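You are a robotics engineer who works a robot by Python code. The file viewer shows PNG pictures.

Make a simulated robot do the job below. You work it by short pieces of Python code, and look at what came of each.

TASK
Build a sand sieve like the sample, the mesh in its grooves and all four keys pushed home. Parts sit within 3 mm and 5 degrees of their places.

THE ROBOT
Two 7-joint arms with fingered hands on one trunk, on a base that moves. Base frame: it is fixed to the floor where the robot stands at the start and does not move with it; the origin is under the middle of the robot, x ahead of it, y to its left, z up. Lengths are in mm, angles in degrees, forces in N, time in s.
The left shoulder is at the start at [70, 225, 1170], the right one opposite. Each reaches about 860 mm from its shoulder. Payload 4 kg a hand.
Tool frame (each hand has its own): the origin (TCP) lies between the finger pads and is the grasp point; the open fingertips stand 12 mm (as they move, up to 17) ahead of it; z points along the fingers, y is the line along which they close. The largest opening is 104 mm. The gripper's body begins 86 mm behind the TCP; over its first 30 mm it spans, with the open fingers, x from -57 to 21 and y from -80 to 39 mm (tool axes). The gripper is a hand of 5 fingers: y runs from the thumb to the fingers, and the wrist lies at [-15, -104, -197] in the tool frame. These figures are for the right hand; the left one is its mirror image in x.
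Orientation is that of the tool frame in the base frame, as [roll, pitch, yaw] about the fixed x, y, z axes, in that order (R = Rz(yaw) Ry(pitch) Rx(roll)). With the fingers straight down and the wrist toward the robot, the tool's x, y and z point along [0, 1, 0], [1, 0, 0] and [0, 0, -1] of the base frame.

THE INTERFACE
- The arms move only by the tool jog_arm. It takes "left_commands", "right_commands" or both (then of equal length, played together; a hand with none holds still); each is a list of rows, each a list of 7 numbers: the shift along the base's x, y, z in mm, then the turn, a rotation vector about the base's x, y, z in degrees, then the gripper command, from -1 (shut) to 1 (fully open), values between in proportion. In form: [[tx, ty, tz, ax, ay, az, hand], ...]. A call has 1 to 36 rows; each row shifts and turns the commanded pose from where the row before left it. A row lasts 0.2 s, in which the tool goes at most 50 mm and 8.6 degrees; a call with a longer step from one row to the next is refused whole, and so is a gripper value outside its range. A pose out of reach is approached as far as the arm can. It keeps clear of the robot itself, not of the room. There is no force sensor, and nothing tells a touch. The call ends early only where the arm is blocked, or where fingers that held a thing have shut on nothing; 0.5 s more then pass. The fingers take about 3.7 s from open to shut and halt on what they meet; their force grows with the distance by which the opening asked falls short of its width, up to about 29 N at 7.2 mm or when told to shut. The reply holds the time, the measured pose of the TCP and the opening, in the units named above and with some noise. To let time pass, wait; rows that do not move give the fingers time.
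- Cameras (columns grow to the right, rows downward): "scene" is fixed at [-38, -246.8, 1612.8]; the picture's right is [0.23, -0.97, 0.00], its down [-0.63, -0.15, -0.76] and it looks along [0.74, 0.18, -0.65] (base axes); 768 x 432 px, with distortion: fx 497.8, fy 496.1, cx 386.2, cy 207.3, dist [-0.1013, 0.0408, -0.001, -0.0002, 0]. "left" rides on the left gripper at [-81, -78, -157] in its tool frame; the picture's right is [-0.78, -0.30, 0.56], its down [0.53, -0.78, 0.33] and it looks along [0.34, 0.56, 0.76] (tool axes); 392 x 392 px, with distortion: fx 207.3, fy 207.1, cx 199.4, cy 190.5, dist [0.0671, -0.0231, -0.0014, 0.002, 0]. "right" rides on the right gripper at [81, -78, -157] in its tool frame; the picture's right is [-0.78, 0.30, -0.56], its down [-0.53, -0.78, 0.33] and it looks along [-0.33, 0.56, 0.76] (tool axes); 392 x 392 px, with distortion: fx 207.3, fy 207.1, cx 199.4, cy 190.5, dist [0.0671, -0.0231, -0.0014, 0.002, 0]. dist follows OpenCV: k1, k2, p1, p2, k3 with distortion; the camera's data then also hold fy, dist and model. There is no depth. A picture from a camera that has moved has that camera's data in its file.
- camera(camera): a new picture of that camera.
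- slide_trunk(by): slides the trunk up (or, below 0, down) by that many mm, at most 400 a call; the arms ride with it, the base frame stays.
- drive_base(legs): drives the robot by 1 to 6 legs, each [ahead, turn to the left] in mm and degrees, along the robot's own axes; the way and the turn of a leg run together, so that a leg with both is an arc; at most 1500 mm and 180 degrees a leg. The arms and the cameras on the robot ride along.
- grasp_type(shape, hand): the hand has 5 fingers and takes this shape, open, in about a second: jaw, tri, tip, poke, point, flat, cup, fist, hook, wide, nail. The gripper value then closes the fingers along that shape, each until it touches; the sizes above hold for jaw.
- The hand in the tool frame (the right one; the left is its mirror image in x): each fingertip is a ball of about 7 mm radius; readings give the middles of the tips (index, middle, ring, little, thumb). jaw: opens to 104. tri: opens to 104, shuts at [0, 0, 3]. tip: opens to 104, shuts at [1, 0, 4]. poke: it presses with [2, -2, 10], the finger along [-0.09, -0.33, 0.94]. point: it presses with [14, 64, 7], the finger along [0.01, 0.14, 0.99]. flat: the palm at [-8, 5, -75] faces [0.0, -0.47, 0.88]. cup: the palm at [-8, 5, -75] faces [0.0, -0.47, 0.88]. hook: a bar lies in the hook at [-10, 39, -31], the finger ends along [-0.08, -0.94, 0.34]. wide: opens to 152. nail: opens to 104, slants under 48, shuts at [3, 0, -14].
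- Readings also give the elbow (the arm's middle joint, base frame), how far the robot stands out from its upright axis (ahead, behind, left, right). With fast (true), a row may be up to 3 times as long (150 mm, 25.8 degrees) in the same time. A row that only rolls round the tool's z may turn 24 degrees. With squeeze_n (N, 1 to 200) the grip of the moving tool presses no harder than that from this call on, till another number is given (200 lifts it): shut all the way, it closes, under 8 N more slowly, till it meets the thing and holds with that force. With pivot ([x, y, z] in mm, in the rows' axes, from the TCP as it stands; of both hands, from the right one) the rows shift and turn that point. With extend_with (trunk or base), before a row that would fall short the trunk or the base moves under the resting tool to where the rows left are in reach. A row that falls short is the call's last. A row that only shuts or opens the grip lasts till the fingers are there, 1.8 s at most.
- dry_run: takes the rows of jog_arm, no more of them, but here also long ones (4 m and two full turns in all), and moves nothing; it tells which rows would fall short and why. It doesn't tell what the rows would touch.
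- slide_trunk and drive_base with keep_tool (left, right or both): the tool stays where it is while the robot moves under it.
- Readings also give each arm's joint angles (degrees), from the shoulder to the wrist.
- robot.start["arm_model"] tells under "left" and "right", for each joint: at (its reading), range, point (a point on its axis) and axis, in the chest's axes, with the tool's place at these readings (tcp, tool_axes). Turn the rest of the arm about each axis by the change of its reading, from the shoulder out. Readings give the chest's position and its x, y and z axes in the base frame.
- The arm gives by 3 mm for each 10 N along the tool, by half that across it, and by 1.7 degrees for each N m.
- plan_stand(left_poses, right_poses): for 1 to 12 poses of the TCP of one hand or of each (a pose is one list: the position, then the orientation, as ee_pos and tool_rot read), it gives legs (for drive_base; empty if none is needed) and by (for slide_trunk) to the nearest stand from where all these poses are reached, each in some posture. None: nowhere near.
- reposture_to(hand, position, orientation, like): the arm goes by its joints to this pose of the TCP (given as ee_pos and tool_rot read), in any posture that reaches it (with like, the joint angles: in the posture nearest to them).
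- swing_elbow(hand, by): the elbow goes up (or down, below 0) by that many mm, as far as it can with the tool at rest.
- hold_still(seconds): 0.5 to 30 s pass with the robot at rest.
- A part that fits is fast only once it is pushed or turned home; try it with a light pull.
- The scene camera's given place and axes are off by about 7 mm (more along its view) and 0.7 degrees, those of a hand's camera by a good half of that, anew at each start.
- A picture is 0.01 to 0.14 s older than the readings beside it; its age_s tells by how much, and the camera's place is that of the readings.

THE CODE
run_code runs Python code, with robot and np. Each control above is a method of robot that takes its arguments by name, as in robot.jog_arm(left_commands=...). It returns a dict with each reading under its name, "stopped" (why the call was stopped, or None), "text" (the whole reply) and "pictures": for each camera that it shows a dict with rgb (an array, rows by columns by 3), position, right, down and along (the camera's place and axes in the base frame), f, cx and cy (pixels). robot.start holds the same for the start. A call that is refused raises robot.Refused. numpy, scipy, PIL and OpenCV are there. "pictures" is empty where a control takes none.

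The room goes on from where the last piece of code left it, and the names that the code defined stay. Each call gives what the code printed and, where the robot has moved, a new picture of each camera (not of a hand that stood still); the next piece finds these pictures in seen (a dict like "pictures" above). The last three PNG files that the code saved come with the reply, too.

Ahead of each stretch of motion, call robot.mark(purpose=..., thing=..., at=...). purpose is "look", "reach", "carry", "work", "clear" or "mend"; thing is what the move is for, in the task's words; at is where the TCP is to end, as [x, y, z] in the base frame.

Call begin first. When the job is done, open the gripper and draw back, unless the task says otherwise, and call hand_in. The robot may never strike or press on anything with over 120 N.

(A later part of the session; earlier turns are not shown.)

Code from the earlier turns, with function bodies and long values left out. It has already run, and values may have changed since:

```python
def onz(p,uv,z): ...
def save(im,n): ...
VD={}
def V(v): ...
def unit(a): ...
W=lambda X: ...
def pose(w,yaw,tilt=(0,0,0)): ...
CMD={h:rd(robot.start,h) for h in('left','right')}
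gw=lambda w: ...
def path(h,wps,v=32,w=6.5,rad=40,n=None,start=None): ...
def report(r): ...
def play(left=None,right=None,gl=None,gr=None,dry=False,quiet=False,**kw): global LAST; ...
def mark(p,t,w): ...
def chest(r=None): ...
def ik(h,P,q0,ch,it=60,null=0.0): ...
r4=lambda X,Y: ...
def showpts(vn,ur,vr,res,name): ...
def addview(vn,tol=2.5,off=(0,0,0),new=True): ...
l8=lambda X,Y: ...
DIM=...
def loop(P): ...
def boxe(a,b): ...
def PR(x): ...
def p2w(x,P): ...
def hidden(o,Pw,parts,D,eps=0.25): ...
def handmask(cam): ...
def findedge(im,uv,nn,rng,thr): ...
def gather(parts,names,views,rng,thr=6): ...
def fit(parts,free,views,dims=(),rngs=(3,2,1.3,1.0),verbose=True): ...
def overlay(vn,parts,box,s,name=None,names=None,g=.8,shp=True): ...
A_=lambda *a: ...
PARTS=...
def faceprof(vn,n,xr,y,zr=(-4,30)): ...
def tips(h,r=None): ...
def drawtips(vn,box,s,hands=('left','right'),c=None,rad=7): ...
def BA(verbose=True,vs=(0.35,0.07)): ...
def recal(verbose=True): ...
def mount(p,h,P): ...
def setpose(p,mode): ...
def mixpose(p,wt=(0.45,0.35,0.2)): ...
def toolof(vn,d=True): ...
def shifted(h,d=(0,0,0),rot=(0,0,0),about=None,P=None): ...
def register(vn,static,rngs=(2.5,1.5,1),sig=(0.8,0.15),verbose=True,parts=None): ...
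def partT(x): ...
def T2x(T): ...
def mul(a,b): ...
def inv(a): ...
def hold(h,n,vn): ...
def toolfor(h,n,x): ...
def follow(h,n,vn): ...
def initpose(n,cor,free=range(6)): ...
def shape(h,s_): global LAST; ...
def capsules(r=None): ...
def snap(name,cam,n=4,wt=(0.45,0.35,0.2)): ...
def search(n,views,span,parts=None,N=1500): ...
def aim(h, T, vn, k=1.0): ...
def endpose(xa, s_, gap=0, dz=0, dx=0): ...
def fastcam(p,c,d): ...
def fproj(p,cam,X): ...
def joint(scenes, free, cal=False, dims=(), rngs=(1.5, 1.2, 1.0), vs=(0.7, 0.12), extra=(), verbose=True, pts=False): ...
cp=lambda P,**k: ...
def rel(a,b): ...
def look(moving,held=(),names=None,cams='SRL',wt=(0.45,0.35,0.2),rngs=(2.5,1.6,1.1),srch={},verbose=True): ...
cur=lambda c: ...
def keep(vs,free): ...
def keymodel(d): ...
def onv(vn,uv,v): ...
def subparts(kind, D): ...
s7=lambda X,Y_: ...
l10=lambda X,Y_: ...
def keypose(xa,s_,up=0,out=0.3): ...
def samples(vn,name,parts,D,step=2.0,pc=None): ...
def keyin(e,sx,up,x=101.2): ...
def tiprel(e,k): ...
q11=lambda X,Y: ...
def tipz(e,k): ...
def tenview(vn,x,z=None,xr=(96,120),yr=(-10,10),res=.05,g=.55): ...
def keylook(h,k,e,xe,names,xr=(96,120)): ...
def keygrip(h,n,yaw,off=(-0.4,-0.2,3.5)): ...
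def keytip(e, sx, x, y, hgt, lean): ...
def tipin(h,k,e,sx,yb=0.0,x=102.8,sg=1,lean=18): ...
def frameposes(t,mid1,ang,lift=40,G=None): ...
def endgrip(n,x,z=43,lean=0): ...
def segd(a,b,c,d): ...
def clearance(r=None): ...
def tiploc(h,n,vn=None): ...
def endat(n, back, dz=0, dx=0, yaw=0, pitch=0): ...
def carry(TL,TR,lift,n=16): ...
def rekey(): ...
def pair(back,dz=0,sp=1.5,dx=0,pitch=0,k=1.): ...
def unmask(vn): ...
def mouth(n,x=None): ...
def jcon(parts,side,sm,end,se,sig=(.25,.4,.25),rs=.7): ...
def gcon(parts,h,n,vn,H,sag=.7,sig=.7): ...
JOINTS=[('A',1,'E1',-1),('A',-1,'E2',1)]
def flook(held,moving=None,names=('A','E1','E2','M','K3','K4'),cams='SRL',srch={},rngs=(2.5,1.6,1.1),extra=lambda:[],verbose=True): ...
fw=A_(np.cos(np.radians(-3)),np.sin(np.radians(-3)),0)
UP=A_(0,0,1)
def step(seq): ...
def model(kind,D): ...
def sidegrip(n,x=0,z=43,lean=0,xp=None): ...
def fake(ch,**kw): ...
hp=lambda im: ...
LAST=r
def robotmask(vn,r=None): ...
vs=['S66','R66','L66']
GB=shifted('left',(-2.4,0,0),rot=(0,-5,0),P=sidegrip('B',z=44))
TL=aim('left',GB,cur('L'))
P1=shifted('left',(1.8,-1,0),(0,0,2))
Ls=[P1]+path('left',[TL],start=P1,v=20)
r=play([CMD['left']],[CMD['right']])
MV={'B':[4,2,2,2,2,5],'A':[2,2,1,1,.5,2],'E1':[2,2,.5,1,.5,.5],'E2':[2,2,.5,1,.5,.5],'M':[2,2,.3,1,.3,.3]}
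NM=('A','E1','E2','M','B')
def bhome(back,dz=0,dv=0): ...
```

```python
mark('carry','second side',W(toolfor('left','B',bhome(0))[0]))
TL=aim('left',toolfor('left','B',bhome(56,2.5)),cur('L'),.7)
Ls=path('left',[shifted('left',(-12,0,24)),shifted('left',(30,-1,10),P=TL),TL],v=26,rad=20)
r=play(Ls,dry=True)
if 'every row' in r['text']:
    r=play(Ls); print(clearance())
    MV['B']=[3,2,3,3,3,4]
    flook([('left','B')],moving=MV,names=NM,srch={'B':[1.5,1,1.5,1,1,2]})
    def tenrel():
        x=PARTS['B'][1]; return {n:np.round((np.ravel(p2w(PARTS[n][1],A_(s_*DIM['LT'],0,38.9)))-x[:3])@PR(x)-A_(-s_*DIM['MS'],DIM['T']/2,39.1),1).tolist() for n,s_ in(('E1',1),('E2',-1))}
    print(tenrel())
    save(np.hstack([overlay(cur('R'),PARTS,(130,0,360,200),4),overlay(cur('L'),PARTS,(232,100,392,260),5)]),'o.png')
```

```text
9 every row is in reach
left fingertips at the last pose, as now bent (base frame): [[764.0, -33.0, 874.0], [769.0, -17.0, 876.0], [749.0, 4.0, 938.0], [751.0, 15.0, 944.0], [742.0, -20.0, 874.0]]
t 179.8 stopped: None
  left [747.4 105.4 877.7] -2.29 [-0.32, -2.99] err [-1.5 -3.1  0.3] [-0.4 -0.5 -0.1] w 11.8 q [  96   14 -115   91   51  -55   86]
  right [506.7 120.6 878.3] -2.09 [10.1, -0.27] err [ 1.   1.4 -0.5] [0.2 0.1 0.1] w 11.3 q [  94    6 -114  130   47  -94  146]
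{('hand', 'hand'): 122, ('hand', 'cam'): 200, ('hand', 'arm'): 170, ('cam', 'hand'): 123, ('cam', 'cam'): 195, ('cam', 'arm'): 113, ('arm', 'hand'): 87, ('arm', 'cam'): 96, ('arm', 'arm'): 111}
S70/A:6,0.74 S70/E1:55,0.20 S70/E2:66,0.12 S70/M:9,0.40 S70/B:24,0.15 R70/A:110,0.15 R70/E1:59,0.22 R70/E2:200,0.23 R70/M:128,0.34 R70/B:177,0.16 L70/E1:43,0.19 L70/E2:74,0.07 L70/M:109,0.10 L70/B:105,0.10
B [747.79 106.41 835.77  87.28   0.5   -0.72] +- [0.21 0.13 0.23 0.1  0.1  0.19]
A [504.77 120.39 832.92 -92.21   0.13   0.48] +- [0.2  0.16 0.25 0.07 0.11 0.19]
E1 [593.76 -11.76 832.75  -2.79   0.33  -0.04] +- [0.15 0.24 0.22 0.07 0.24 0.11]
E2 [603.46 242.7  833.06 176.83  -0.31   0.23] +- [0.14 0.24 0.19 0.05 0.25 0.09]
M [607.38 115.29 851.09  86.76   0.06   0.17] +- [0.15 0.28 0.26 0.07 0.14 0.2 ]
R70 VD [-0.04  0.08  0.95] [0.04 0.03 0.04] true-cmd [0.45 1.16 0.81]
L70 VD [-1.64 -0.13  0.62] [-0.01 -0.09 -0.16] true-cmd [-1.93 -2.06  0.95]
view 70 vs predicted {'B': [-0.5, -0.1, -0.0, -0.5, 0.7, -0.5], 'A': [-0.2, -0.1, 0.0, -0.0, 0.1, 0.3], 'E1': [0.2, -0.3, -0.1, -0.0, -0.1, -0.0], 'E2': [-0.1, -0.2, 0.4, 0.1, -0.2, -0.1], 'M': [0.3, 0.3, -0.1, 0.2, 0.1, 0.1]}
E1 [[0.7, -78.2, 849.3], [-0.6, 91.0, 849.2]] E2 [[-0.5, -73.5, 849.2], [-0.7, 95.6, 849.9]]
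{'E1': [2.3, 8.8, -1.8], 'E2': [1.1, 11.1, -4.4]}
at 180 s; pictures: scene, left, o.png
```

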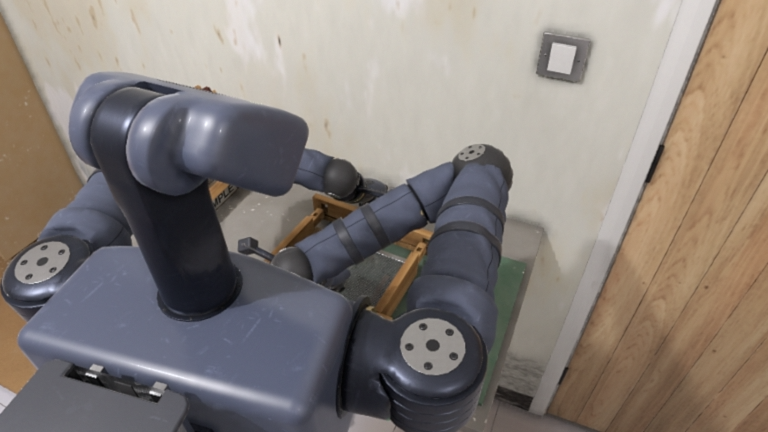

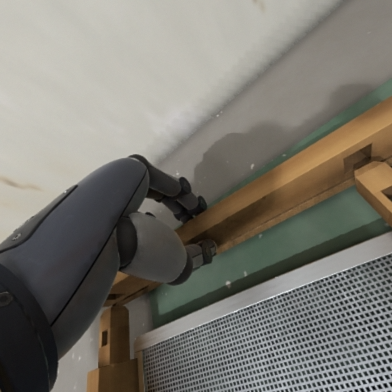

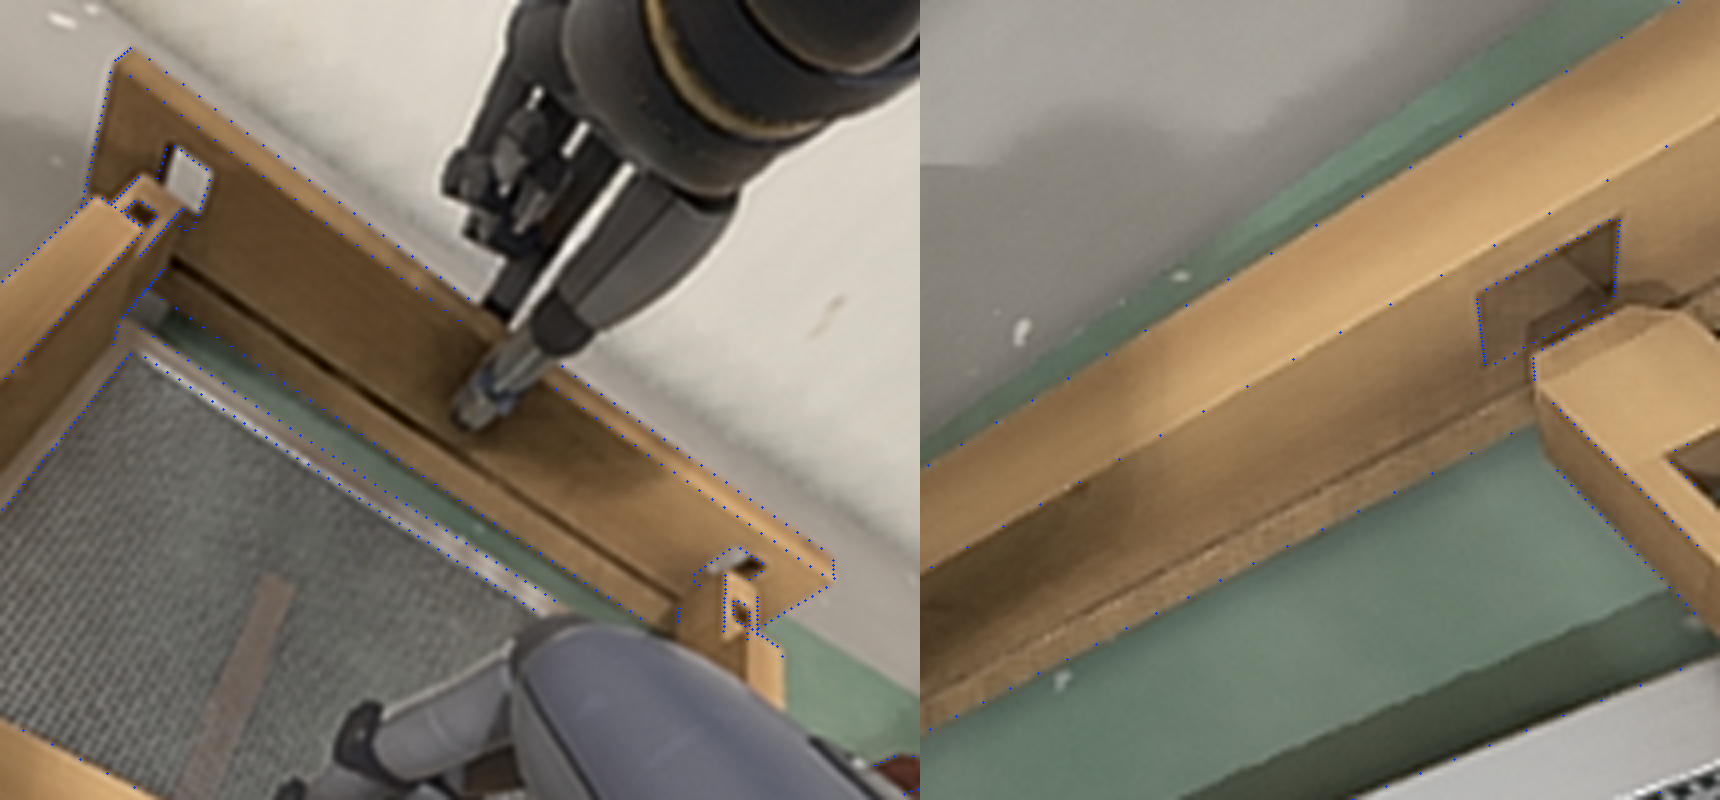

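```python
mark('work','second side',W(toolfor('left','B',bhome(0))[0]))
Ls=[aim('left',toolfor('left','B',bhome(b,.4)),cur('L')) for b in(53,49,45,41,36,29,23,21)]
r=play(Ls)
flook([('left','B')],moving=MV,names=NM,srch={'B':[2,1,1,1,.5,2],'E2':[1,.5,.3,.3,.2,.3],'A':[1,.5,.3,.5,.2,.3]})
print(tenrel(),tiploc('left','B'),tiploc('right','A'))
save(np.hstack([overlay(cur('R'),PARTS,(130,0,360,200),4),overlay(cur('L'),PARTS,(232,100,392,260),5)]),'o.png')
```

```text
t 181.8 stopped: None
  left [712.8 109.7 874.6] -1.89 [-0.57, -1.98] err [-0.9 -2.3 -0.2] [-0.1 -0.2 -0.2] w 11.8 q [  96   17 -115   99   49  -59   90]
  right [506.  120.1 879.6] -2.09 [10.1, -0.27] err [0.3 0.9 0.8] [0.2 0.1 0.1] w 11.6 q [  94    6 -114  130   47  -94  146]
S71/A:6,0.55 S71/E1:54,0.18 S71/E2:48,0.13 S71/M:8,0.53 S71/B:10,0.14 R71/A:110,0.15 R71/E1:42,0.23 R71/E2:176,0.22 R71/M:125,0.42 R71/B:122,0.16 L71/E1:60,0.12 L71/E2:37,0.17 L71/M:88,0.13 L71/B:78,0.22
B [711.37 110.38 832.36  87.88  -0.1    1.59] +- [0.25 0.14 0.25 0.13 0.11 0.26]
A [504.9  120.06 832.78 -92.29   0.16   0.04] +- [0.2  0.16 0.24 0.07 0.11 0.19]
E1 [593.53 -12.   832.61  -2.75   0.37  -0.07] +- [0.14 0.22 0.22 0.08 0.2  0.1 ]
E2 [603.26 242.98 833.11 177.23  -0.35   0.22] +- [0.18 0.28 0.21 0.06 0.28 0.11]
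M [607.54 115.08 850.95  86.81   0.17   0.22] +- [0.21 0.21 0.24 0.1  0.17 0.21]
R71 VD [0.13 0.14 0.27] [0.06 0.03 0.07] true-cmd [0.45 1.11 0.57]
L71 VD [-1.06 -0.04  0.45] [-0.   -0.05 -0.09] true-cmd [-1.1  -1.45  0.31]
view 71 vs predicted {'B': [-2.2, -0.0, 0.4, -0.0, -0.2, 1.4], 'A': [0.1, -0.3, -0.1, -0.1, 0.0, -0.4], 'E1': [-0.2, -0.2, -0.1, 0.0, 0.0, -0.0], 'E2': [-0.2, 0.3, 0.0, 0.4, -0.0, -0.0], 'M': [0.2, -0.2, -0.1, 0.0, 0.1, 0.0]}
E1 [[0.6, -77.7, 849.2], [-0.7, 91.5, 849.0]] E2 [[0.5, -73.3, 849.3], [-0.8, 95.9, 849.9]]
{'E1': [-0.7, -24.6, 0.3], 'E2': [-0.6, -25.1, 0.9]} [[ -7.9 -12.3  39.5]
 [  9.1 -13.5  40.2]
 [  0.3  12.5  39.6]] [[ -8.8  13.4  45.4]
 [  9.2  11.9  41. ]
 [ -0.4 -12.7  43.1]]
at 182 s; pictures: scene, left, o.png
```

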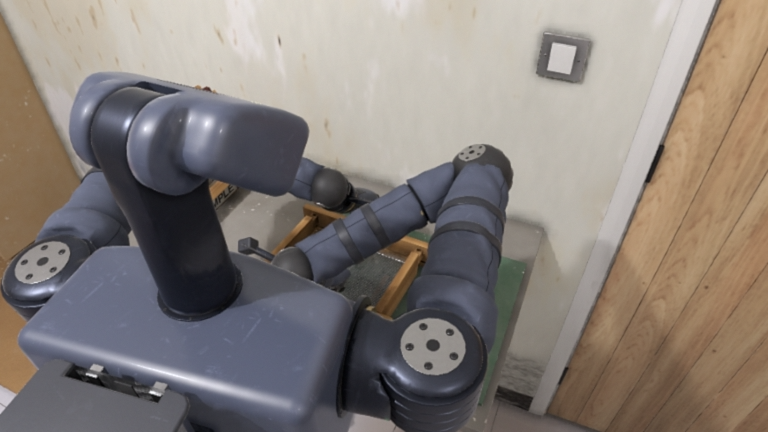

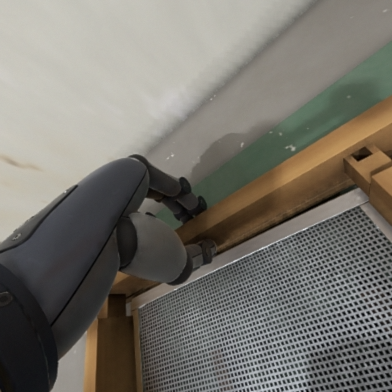

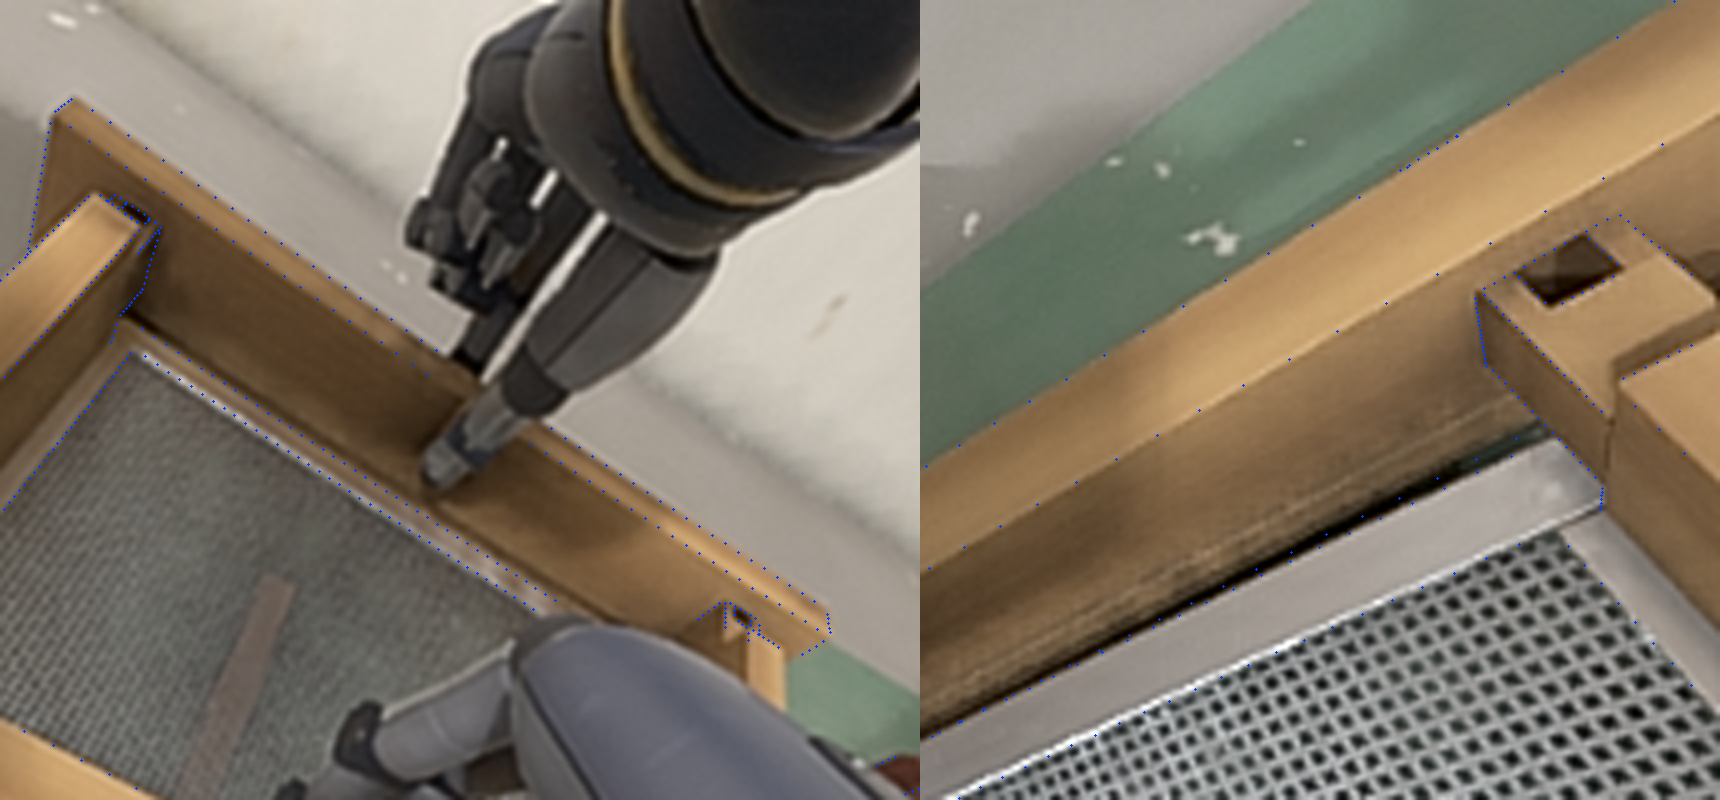

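```python
M0=PARTS['M'][1].copy()
TL=shifted('left',(0,0,2.5),(0,-1.2,-.5)); TR=shifted('right',(0,0,1.6),(0,0,-.5))
r=play([shifted('left',-fw*a,P=TL) for a in(1,3,6,9,12)],[TR]*5)
MV={'B':[3,2,3,3,3,3],'A':[2,2,2,1,1,2],'E1':[2,2,2,1,1,1],'E2':[2,2,2,1,1,1],'M':[3,2,.5,1,.3,.3]}
for n in('E1','E2','A'): PARTS[n][1][2]+=1
flook([('left','B')],moving=MV,names=NM,srch={'B':[1.5,1,1,1,.5,1],'E2':[1,.5,.6,.3,.2,.3],'A':[1,.5,.6,.5,.2,.3]})
print(tenrel(),PARTS['M'][1]-M0,rel('A','M'),rel('B','M'))
save(np.hstack([overlay(cur('R'),PARTS,(130,0,360,200),4,names=[]),overlay(cur('L'),PARTS,(232,100,392,260),5,names=[])]),'o.png')
```

```text
t 183.2 stopped: None
  left [699.3 109.1 878.5] -2.38 [-0.73, -3.07] err [-2.4 -3.6  1.2] [-0.3 -0.1 -0.2] w 11.7 q [  96   18 -115  103   46  -60   93]
  right [505.9 120.4 879.5] -2.61 [10.09, -0.56] err [ 0.2  1.2 -0.9] [ 0.2 -0.1  0. ] w 11.4 q [  94    6 -114  130   47  -94  146]
S72/A:6,0.42 S72/E1:58,0.24 S72/E2:34,0.09 S72/M:5,0.26 S72/B:4,0.22 R72/A:110,0.11 R72/E1:32,0.20 R72/E2:161,0.18 R72/M:88,0.30 R72/B:117,0.10 L72/E1:50,0.14 L72/E2:26,0.24 L72/M:59,0.14 L72/B:56,0.09
B [701.4  111.36 834.39  87.11  -0.25  -1.46] +- [0.53 0.17 0.26 0.16 0.13 0.59]
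A [504.77 120.54 833.16 -92.93  -0.06  -0.09] +- [0.2  0.19 0.27 0.07 0.13 0.19]
E1 [591.42 -11.59 833.92  -2.78  -0.03  -0.44] +- [0.16 0.23 0.26 0.09 0.2  0.1 ]
E2 [604.13 243.31 833.73 177.09  -0.39  -0.43] +- [0.23 0.35 0.27 0.09 0.33 0.15]
M [606.81 115.08 851.03  86.86   0.34   0.39] +- [0.31 0.21 0.32 0.14 0.18 0.24]
R72 VD [0.28 0.31 0.51] [0.   0.06 0.08] true-cmd [ 0.37  1.3  -0.1 ]
L72 VD [-0.71  0.96 -0.43] [-0.03  0.05 -0.11] true-cmd [-1.86 -0.82 -0.2 ]
view 72 vs predicted {'B': [1.3, 0.5, -0.5, -0.4, -0.1, -2.0], 'A': [-0.1, 0.5, -0.6, -0.6, -0.2, -0.1], 'E1': [-2.1, 0.4, 0.3, -0.0, -0.4, -0.4], 'E2': [0.9, 0.3, -0.4, -0.1, -0.0, -0.6], 'M': [-0.7, 0.0, 0.1, 0.1, 0.2, 0.2]}
E1 [[0.9, -76.1, 851.1], [-0.1, 93.1, 849.8]] E2 [[0.6, -74.8, 850.9], [-0.1, 94.4, 849.6]]
{'E1': [-0.5, -36.1, -0.8], 'E2': [-0.8, -35.9, -0.1]} [-0.7  0.   0.1  0.1  0.2  0.2] [  0.3 102.2  17.7 179.8  -0.5   0.4] [-1.1 94.2 19.1 -0.3  1.9 -0.5]
at 183 s; pictures: scene, left, o.png
```

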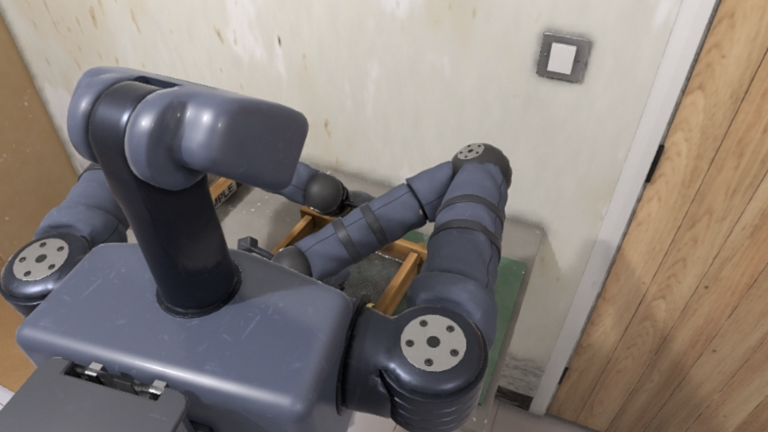

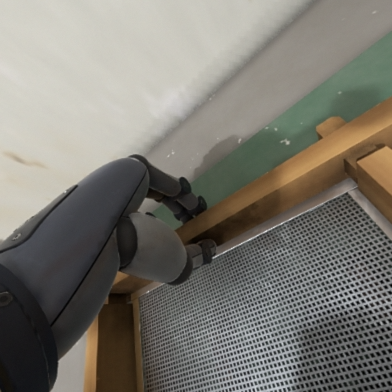

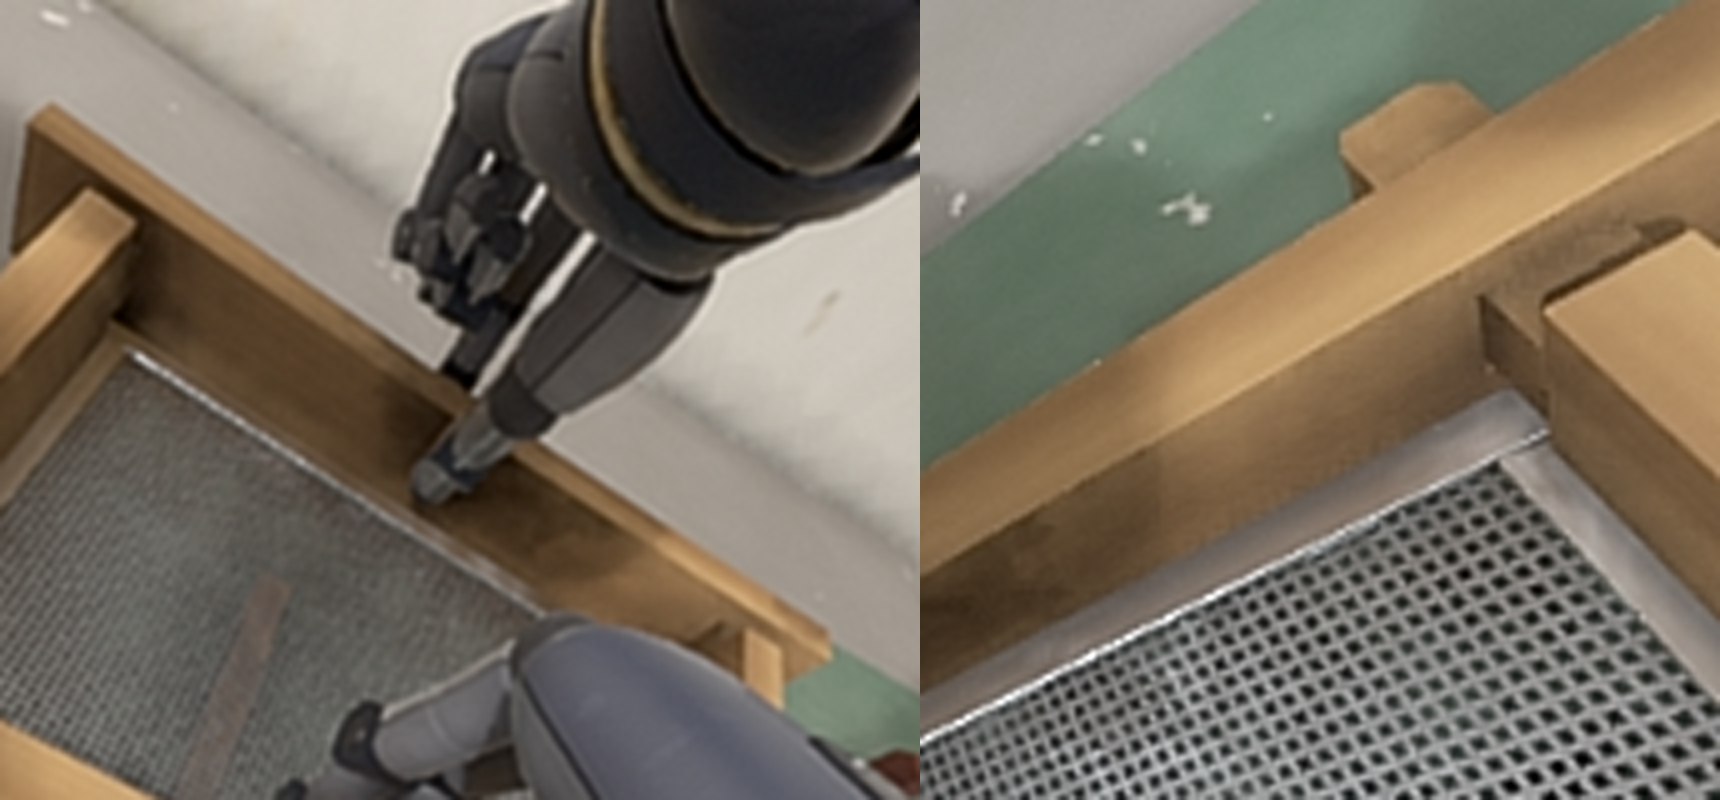

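```python
M0=PARTS['M'][1].copy()
TR=shifted('right',(0,0,1.3))
r=play([shifted('left',-fw*a) for a in(1.5,4,7,10,12.5,14.5)],[TR]*6)
PARTS['M'][1][:3]-=fw*10; MV['M']=[4,2,1,1,.5,.5]
for n in('E1','E2','A'): PARTS[n][1][:3]+=-fw*1+UP*.5
flook([('left','B')],moving=MV,names=NM,srch={'B':[2,1,1,1,.5,1],'E2':[1.5,.5,.6,.3,.2,.3],'E1':[1.5,.5,.6,.3,.2,.3],'A':[1.5,.5,.6,.5,.2,1],'M':[3,.5,.3,.3,.1,.1]})
print(tenrel(),PARTS['M'][1]-M0,rel('A','M'),rel('B','M'),rel('A','B'))
save(np.hstack([overlay(cur('R'),PARTS,(130,0,360,200),4,names=[]),overlay(cur('L'),PARTS,(232,100,392,260),5,names=[])]),'o.png')
```

```text
t 184.9 stopped: None
  left [687.6 111.1 877.6] -2.29 [-0.64, -3.38] err [ 0.4 -2.4  0.3] [-0.2 -0.4 -0.1] w 11.8 q [  96   19 -115  106   44  -62   95]
  right [503.9 121.9 882.6] -2.37 [10.0, -0.12] err [-1.8  2.8  0.9] [0.1 0.3 0.3] w 10.7 q [  94    6 -114  130   47  -94  146]
S73/A:6,1.03 S73/E1:55,0.18 S73/E2:19,0.04 S73/M:7,0.28 S73/B:2,0.43 R73/A:109,0.12 R73/E1:29,0.16 R73/E2:161,0.16 R73/M:86,0.34 R73/B:104,0.11 L73/E1:59,0.13 L73/E2:28,0.18 L73/M:60,0.16 L73/B:56,0.10
B [691.98 112.26 835.02  86.9   -0.57  -3.41] +- [0.58 0.17 0.29 0.17 0.15 0.59]
A [500.49 120.73 834.49 -92.82   0.09   0.27] +- [0.19 0.19 0.26 0.08 0.13 0.19]
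E1 [587.38 -10.92 834.78  -2.54   0.23  -0.35] +- [0.15 0.26 0.24 0.08 0.24 0.1 ]
E2 [599.54 243.92 834.4  177.44  -0.44   0.18] +- [0.24 0.35 0.28 0.09 0.33 0.15]
M [598.73 115.49 851.24  87.26   0.25   0.47] +- [0.36 0.23 0.42 0.15 0.22 0.34]
R73 VD [-0.81  0.08 -0.07] [0.01 0.14 0.1 ] true-cmd [-1.8   1.66  0.16]
L73 VD [-0.12  0.85  0.01] [-0.06 -0.13 -0.08] true-cmd [ 0.54 -0.45  0.14]
view 73 vs predicted {'B': [2.8, 0.3, 0.4, -0.4, -0.4, -1.7], 'A': [-3.3, 0.1, 0.8, 0.1, 0.1, 0.4], 'E1': [-3.0, 0.6, 0.4, 0.2, 0.3, 0.1], 'E2': [-3.6, 0.6, 0.2, 0.4, -0.0, 0.6], 'M': [1.9, -0.1, 0.2, 0.4, -0.1, 0.1]}
E1 [[1.1, -79.2, 851.8], [0.6, 90.0, 850.8]] E2 [[1.0, -79.3, 850.7], [0.5, 89.9, 851.1]]
{'E1': [-0.1, -43.3, -2.6], 'E2': [0.0, -41.9, -2.3]} [-8.1  0.4  0.2  0.4 -0.1  0.1] [   0.4   98.3   17.2 -179.9   -0.2    0.2] [-1.9 92.2 21.8  0.4  3.9 -0.6] [ -0.9 191.7   1.4 179.7   3.7  -0.5]
at 185 s; pictures: scene, left, o.png
```

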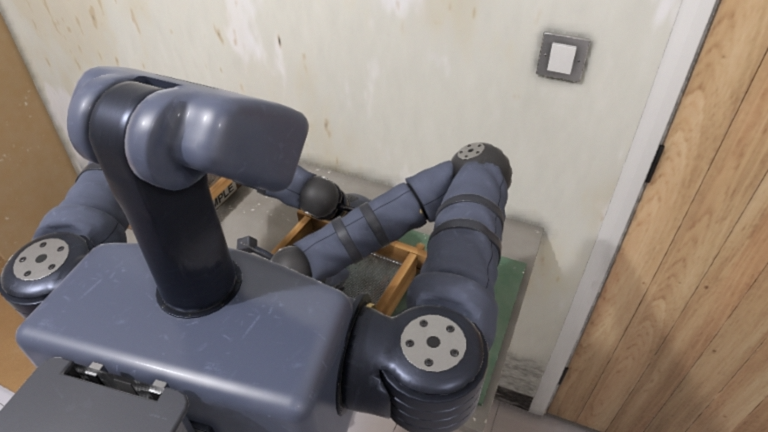

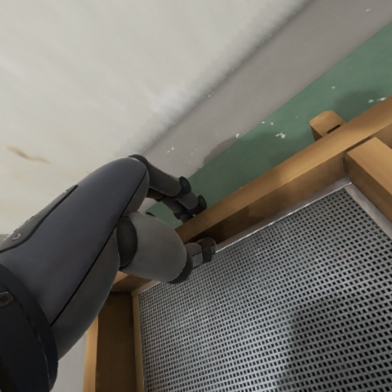

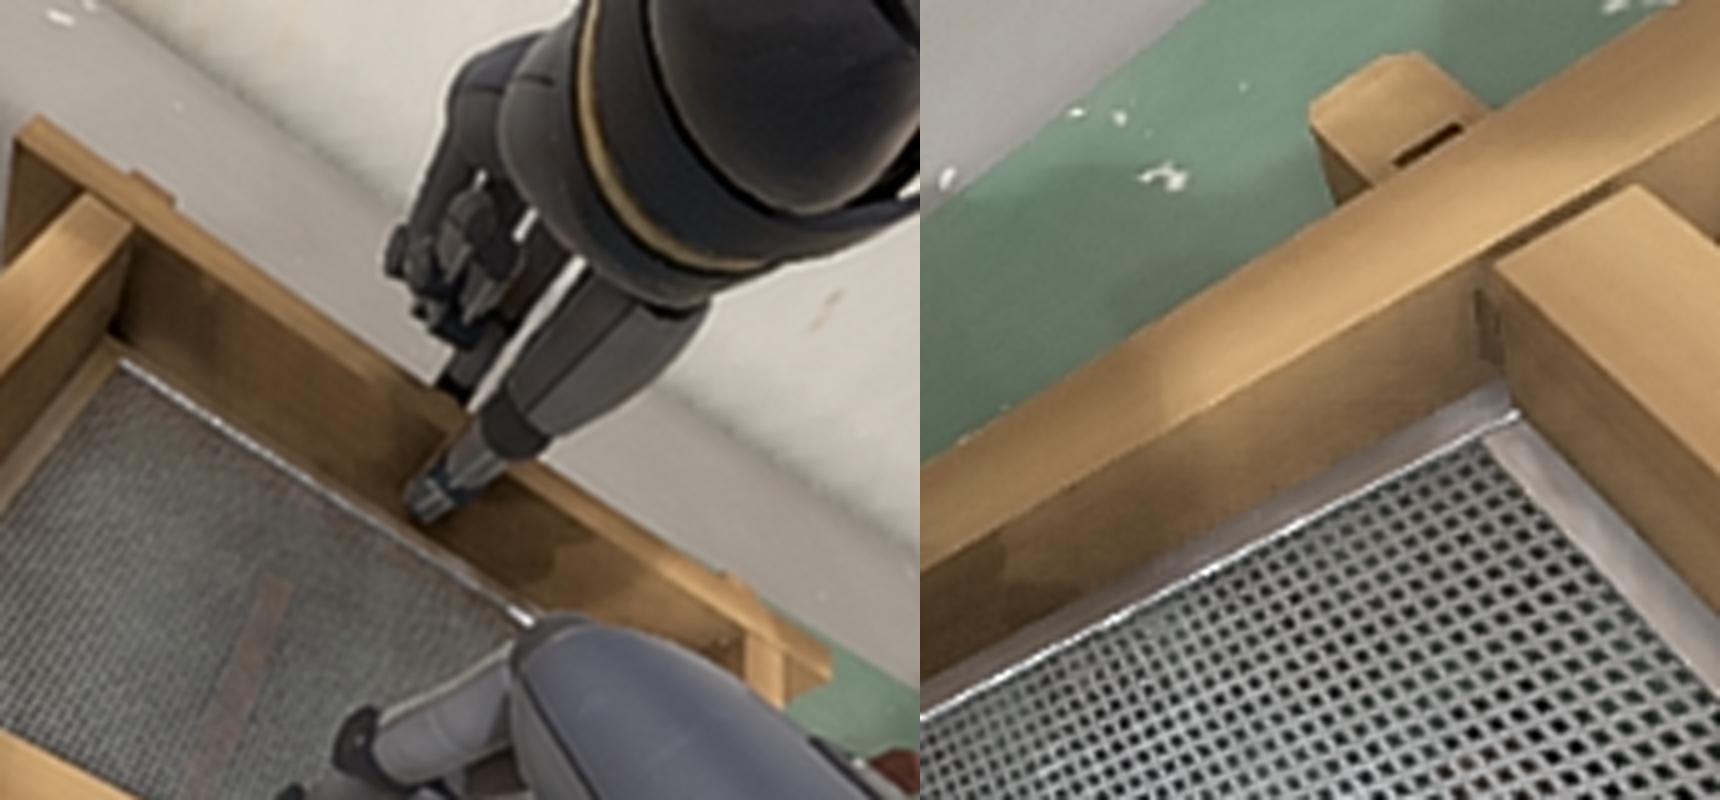

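```python
M0=PARTS['M'][1].copy()
r=play([shifted('left',fw*a-UP*z) for a,z in((3,.3),(3,.5),(3,.7),(3,.7),(3,.7),(2,.7),(0.5,.7))],[shifted('right',-UP*z) for z in(0,.5,1,1.5,2,2.2,2.2)])
flook([('left','B')],moving=MV,names=NM,srch={'B':[2,1,1,1,.5,1],'E2':[3,.5,1,.3,.2,.3],'E1':[3,.5,1,.3,.2,.3],'A':[3,.5,1,.5,.2,1],'M':[3,.5,.3,.3,.1,.1]})
print(tenrel(),PARTS['M'][1]-M0,rel('A','M'),rel('B','M'),rel('A','B'))
save(np.hstack([overlay(cur('R'),PARTS,(130,0,360,200),4,names=[]),overlay(cur('L'),PARTS,(232,100,392,260),5,names=[])]),'o.png')
```

```text
t 186.5 stopped: None
  left [687.5 111.1 877.2] -2.29 [-0.63, -3.18] err [-0.2 -2.3  0.6] [-0.2 -0.2 -0.1] w 11.7 q [  96   19 -115  106   44  -61   95]
  right [506.3 120.5 880.1] -2.49 [10.09, -0.34] err [0.6 1.3 0.6] [0.2 0.1 0.2] w 10.6 q [  93    6 -114  130   47  -94  146]
S74/A:6,0.54 S74/E1:59,0.29 S74/E2:25,0.12 S74/M:7,0.23 S74/B:3,0.35 R74/A:94,0.12 R74/E1:26,0.33 R74/E2:166,0.18 R74/M:84,0.24 R74/B:104,0.11 L74/E1:61,0.17 L74/E2:28,0.15 L74/M:61,0.14 L74/B:52,0.09
B [689.32 111.98 834.35  86.85  -0.19  -0.9 ] +- [0.57 0.17 0.28 0.18 0.15 0.6 ]
A [503.05 119.99 834.19 -92.98  -0.33  -0.37] +- [0.2  0.2  0.29 0.08 0.14 0.2 ]
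E1 [589.12 -12.02 834.48  -2.65  -0.37   0.23] +- [0.17 0.28 0.28 0.08 0.26 0.11]
E2 [602.07 243.25 833.55 177.32  -0.58   0.01] +- [0.25 0.35 0.29 0.09 0.32 0.17]
M [596.52 115.31 850.94  87.28   0.47   0.75] +- [0.35 0.23 0.42 0.14 0.21 0.34]
R74 VD [-0.09 -0.12  0.41] [0.07 0.08 0.08] true-cmd [0.16 1.21 0.7 ]
L74 VD [-0.76  0.27 -0.15] [-0.07 -0.05 -0.13] true-cmd [-0.35 -1.07  0.31]
view 74 vs predicted {'B': [-2.5, 0.2, -0.3, -0.1, 0.3, 2.3], 'A': [2.6, -0.7, -0.3, -0.2, -0.4, -0.6], 'E1': [1.7, -1.1, -0.3, -0.1, -0.6, 0.6], 'E2': [2.5, -0.7, -0.9, -0.1, -0.1, -0.2], 'M': [-2.2, -0.2, -0.3, 0.0, 0.2, 0.3]}
E1 [[0.4, -83.3, 850.7], [0.2, 85.9, 851.3]] E2 [[0.6, -84.1, 850.1], [0.4, 85.1, 850.0]]
{'E1': [-0.3, -46.5, -1.5], 'E2': [-0.1, -45.3, -1.2]} [-2.2 -0.2 -0.3  0.   0.2  0.3] [  -0.1   93.7   16.1 -179.7   -1.2    0.7] [-1.8 92.6 18.   0.4  1.7 -0.6] [ -1.7 186.4  -1.1 179.8   0.5   0.2]
at 187 s; pictures: scene, o.png
```

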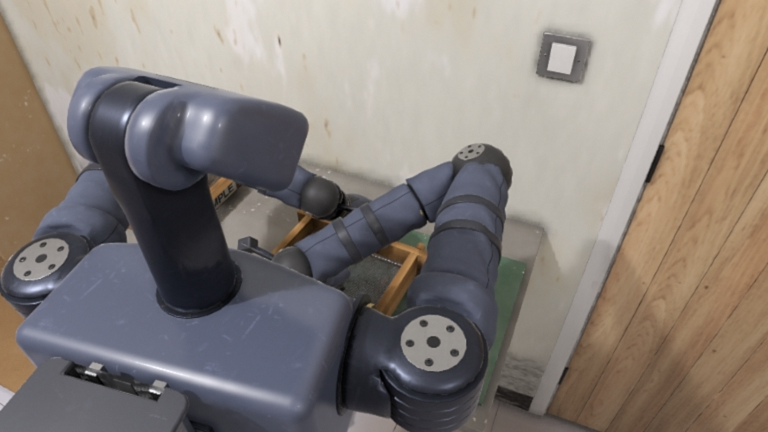

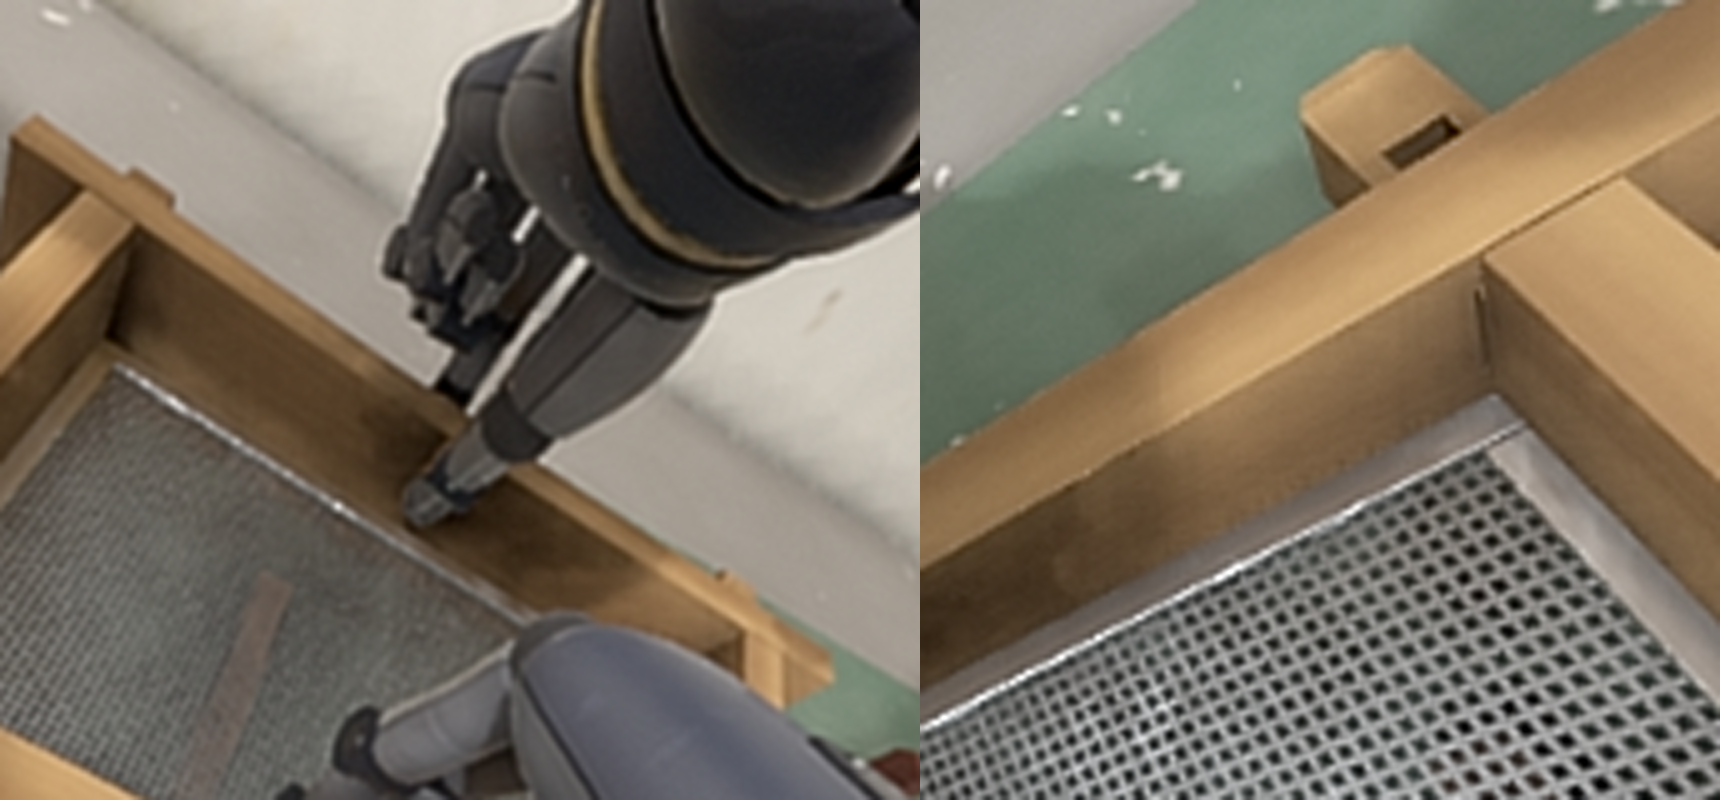

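```python
r=play([shifted('left',-fw*a-UP*z) for a,z in((1.5,.4),(3.2,.8),(3.2,1))],[shifted('right',-UP*z) for z in(.4,.8,1)])
flook([('left','B')],moving=MV,names=NM,srch={'B':[1,1,1,1,.5,1],'E2':[1.5,.5,1,.3,.2,.3],'E1':[1.5,.5,1,.3,.2,.3],'A':[1.5,.5,1,.5,.2,1],'M':[1.5,.5,.3,.3,.1,.1]},verbose=False)
print(tenrel(),rel('A','M'),rel('B','M'),rel('A','B'))
JOINTS+=[('B',-1,'E1',1),('B',1,'E2',-1)]
mark('clear','first side',W(shifted('right',(0,0,60))[0]))
r=play(right=[CMD['right']],gr=gw(28),quiet=True)
r=play(right=path('right',[shifted('right',(0,0,35)),pose((560,-10,985),45)],v=30,w=8,rad=15))
G4=keygrip('right','K4',90,off=(.4,-.2,3.5)); mark('reach','third key',W(G4[0]))
shape('right','tip')
Rs=path('right',[shifted('right',(0,0,65),P=G4),shifted('right',(0,0,34),P=G4)],v=30,w=8,rad=25)
r=play(right=Rs,gr=gw(22),dry=True); print(clearance())
```

```text
t 187.3 stopped: None
  left [685.8 112.  877.7] -2.38 [-0.65, -3.48] err [ 1.2 -1.6  2.1] [-0.2 -0.5 -0.2] w 11.8 q [  96   19 -115  106   44  -62   95]
  right [504.7 120.5 880.2] -2.38 [10.1, -0.22] err [-1.   1.3  1.7] [0.2 0.2 0.3] w 10.7 q [  93    6 -114  130   46  -94  146]
view 75 vs predicted {'B': [1.3, -0.4, 0.4, -0.3, -0.2, -0.3], 'A': [-1.2, 0.6, -1.3, -0.1, 0.4, -0.1], 'E1': [-1.2, 0.7, -1.0, -0.1, 0.6, -0.8], 'E2': [-0.9, 0.0, 0.0, -0.2, -0.0, -0.2], 'M': [-0.9, -0.0, 0.2, -0.1, 0.1, 0.3]}
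E1 [[1.0, -83.0, 850.7], [0.7, 86.2, 849.1]] E2 [[0.6, -83.6, 850.4], [0.5, 85.5, 849.7]]
{'E1': [-0.1, -46.3, -1.3], 'E2': [-0.3, -44.7, -0.8]} [   0.3   94.    17.5 -179.8   -1.5    0.4] [-2.2 92.5 18.8  0.5  2.4 -0.8] [ -1.3 186.9   0.1 179.7   0.9  -0.3]
t 191.3 stopped: None
  left [682.7 111.7 875.6] -2.28 [-0.72, -2.97] err [-1.8 -1.8  0. ] [-0.3 -0.  -0.1] w 11.3 q [  95   19 -115  107   44  -62   95]
  right [560.8  -9.8 985.6] 45.0 [0.21, 0.07] err [0.8 0.2 0.6] [ 0.2  0.1 -0. ] w 26.7 q [ 121   51 -121  142   62  -51   67]
97.9 [[0.6, 57.5, 3.7], [-9.1, -4.6, -43.5], [-25.6, -7.5, -56.9], [-37.3, -7.8, -62.3], [0.7, -58.9, 2.3]]
9 every row is in reach
right fingertips at the last pose, as now bent (base frame): [[640.0, -137.0, 921.0], [639.0, -200.0, 968.0], [654.0, -205.0, 980.0], [666.0, -208.0, 986.0], [621.0, -252.0, 922.0]]
{('hand', 'hand'): 48, ('hand', 'cam'): 193, ('hand', 'arm'): 213, ('cam', 'hand'): -32, ('cam', 'cam'): 141, ('cam', 'arm'): 139, ('arm', 'hand'): 46, ('arm', 'cam'): 133, ('arm', 'arm'): 165}
at 192 s; pictures: scene, right, left
```

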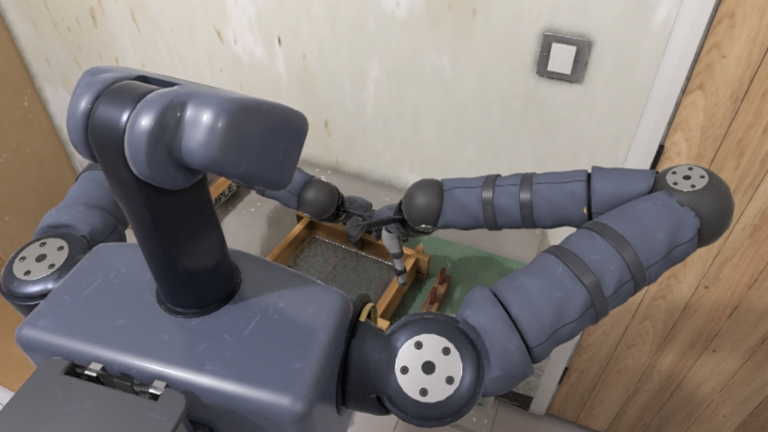

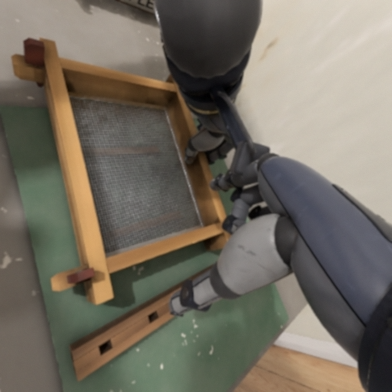

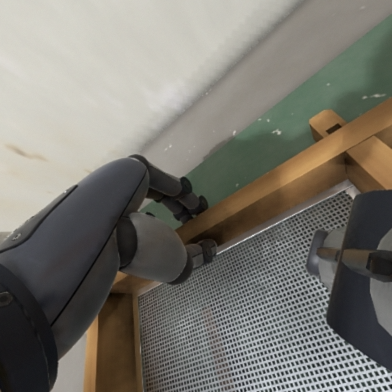

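```python
report(LAST); print(W(seen['left']['position']))
def pathclear(h,seq,tips=None):
    o=[]; q=LAST[h+'_joint angles']
    for P in seq:
        q,e,Pj=ik(h,P,q,chest(),40,.1); r=fake(chest(),**{h:(P,Pj[3])})
        if tips is not None: r[h+'_fingertips']=tips
        o.append(min(clearance(r).values()))
    return o
Rs=path('right',[shifted('right',(0,-55,-3),(0,0,8)),shifted('right',(0,-8,65),P=G4),shifted('right',(0,0,34),P=G4)],v=30,w=8,rad=25)
print(pathclear('right',Rs))
TIPS22=[[0.5,18,3.7],[-9.1,-4.6,-50],[-25.6,-7.5,-56.9],[-37.3,-7.8,-62.3],[0.7,-18,2.3]]
print(pathclear('right',Rs,TIPS22))
print(pathclear('right',[pose((698,-17,z),87,(t,0,0)) for z,t in((960,0),(945,-18),(945,18),(935,0),(903,0))],TIPS22))
```

```text
t 192.2 stopped: None
  left [682.8 111.6 875.6] -2.28 [-0.72, -2.97] err [-1.8 -1.9  0. ] [-0.3 -0.  -0.1] w 11.2 q [  95   19 -115  107   44  -62   95]
  right [560.9  -9.9 985.4] 44.9 [0.14, -0.0] err [0.9 0.1 0.4] [ 0.1 -0.  -0.1] w 97.9 q [ 121   51 -121  142   62  -51   67]
[ 591.7   35.2 1031.4]
[-26, -11, 10, 16, 26, 37, 48, 57, 67, 71]
[-12, 4, 27, 34, 42, 52, 64, 74, 80, 81]
[62, 44, 74, 55, 56]
at 192 s; pictures: none, as the robot has not moved
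```

```python
r=play(right=Rs,gr=gw(22),squeeze_n=14)
MV={'B':[3,2,2,2,1,2],'A':[3,2,2,1,1,1],'E1':[3,2,2,1,1,1],'E2':[3,2,2,1,1,1],'M':[3,2,.5,1,.3,.3]}
for n in('A','E1','E2','M','B'): PARTS[n][1][:3]-=fw*3
flook([],moving={**MV,'K4':[1,1,.5,2,2,2],'K3':[1,1,.5,2,2,2]},names=NM+('K3','K4'),srch={n:[2,1,.7,.4,.2,.4] for n in NM})
hold('left','B',cur('L'))
print(tenrel(),rel('A','M'),rel('B','M'),rel('A','B')); print(LAST['right_fingertips'],tiploc('right','K4'),clearance())
save(np.hstack([overlay(cur('R'),PARTS,(20,20,320,320),3),overlay(cur('S'),PARTS,(330,190,480,340),6)]),'o.png')
```

```text
t 194.7 stopped: None
  left [682.8 111.6 875.8] -2.28 [-0.72, -2.97] err [-1.8 -1.9  0.2] [-0.3 -0.  -0.1] w 11.2 q [  96   19 -115  107   44  -62   95]
  right [654.2 -83.  923. ] 89.9 [0.1, 0.3] err [-0.1  2.  -0.4] [ 0.1  0.3 -0.1] w 19.2 q [ 104   60 -117  108  120  -46  -48]
S76/A:11,0.33 S76/E1:137,0.14 S76/E2:60,0.07 S76/M:66,0.26 S76/B:84,0.14 S76/K3:58,0.15 S76/K4:49,0.13 R76/A:159,0.19 R76/E1:170,0.16 R76/E2:75,0.15 R76/M:99,0.57 R76/B:63,0.17 R76/K3:89,0.13 R76/K4:96,0.17 L76/E1:58,0.11 L76/E2:27,0.15 L76/M:57,0.12 L76/B:55,0.13
B [683.44 111.49 833.11  87.18   0.12  -0.89] +- [0.37 0.16 0.29 0.08 0.12 0.35]
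A [497.75 119.93 833.44 -92.84   0.03  -1.07] +- [0.31 0.23 0.27 0.07 0.09 0.3 ]
E1 [583.59 -11.55 833.16  -2.68   0.71   0.1 ] +- [0.16 0.22 0.21 0.06 0.22 0.1 ]
E2 [596.29 242.99 833.54 177.38  -0.43   0.04] +- [0.31 0.33 0.31 0.12 0.36 0.16]
M [591.39 116.36 853.78  86.8   -0.39   0.52] +- [0.29 0.32 0.3  0.18 0.2  0.26]
K4 [646.37 -84.87 865.13   0.01   0.64   0.98] +- [0.45 0.29 0.43 0.79 0.59 1.02]
K3 [590.87 -85.02 865.05  -0.17   0.48   2.33] +- [0.41 0.28 0.37 0.78 0.54 0.96]
R76 VD [-0.03  0.15  1.15] [ 0.07  0.01 -0.03] true-cmd [0.07 1.53 1.19]
L76 VD [-0.81 -0.21  0.13] [ 0.04  0.07 -0.12] true-cmd [-2.07 -1.34  0.61]
view 76 vs predicted {'B': [-2.1, -0.6, -1.3, 0.6, 0.4, 0.4], 'A': [-1.2, -0.9, 0.6, 0.2, -0.1, -0.6], 'E1': [-1.3, -0.4, -0.3, 0.0, 0.5, 0.7], 'E2': [-1.8, -0.4, -0.0, 0.2, 0.2, 0.3], 'M': [-1.3, 0.9, 2.7, -0.3, -1.0, -0.5], 'K4': [0.8, 0.2, 0.0, 0.2, 0.4, -0.2], 'K3': [0.1, 0.1, 0.1, -0.2, 0.4, 0.9]}
E1 [[0.1, -84.0, 849.5], [-1.4, 85.2, 849.9]] E2 [[-0.1, -82.4, 850.0], [-1.7, 86.8, 850.1]]
{'E1': [-0.1, -46.0, -0.7], 'E2': [0.2, -46.1, -0.8]} [ -1.1  94.1  18.6 179.6  -1.6  -0.5] [ 0.4 91.8 22.1 -0.4  1.4  0.6] [  -0.8  185.8   -3.8 -180.    -0.2    0.1]
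[[-0.7, 16.8, 4.6], [-9.3, -4.0, -47.6], [-24.7, -6.9, -55.0], [-37.3, -7.8, -62.3], [-0.1, -19.2, 3.2]] [[  7.7  18.9  54.8]
 [ 15.5  -1.4 107.3]
 [  7.  -17.1  56.6]] {('hand', 'hand'): 124, ('hand', 'cam'): 247, ('hand', 'arm'): 254, ('cam', 'hand'): 80, ('cam', 'cam'): 156, ('cam', 'arm'): 174, ('arm', 'hand'): 158, ('arm', 'cam'): 225, ('arm', 'arm'): 240}
at 195 s; pictures: scene, right, o.png
```

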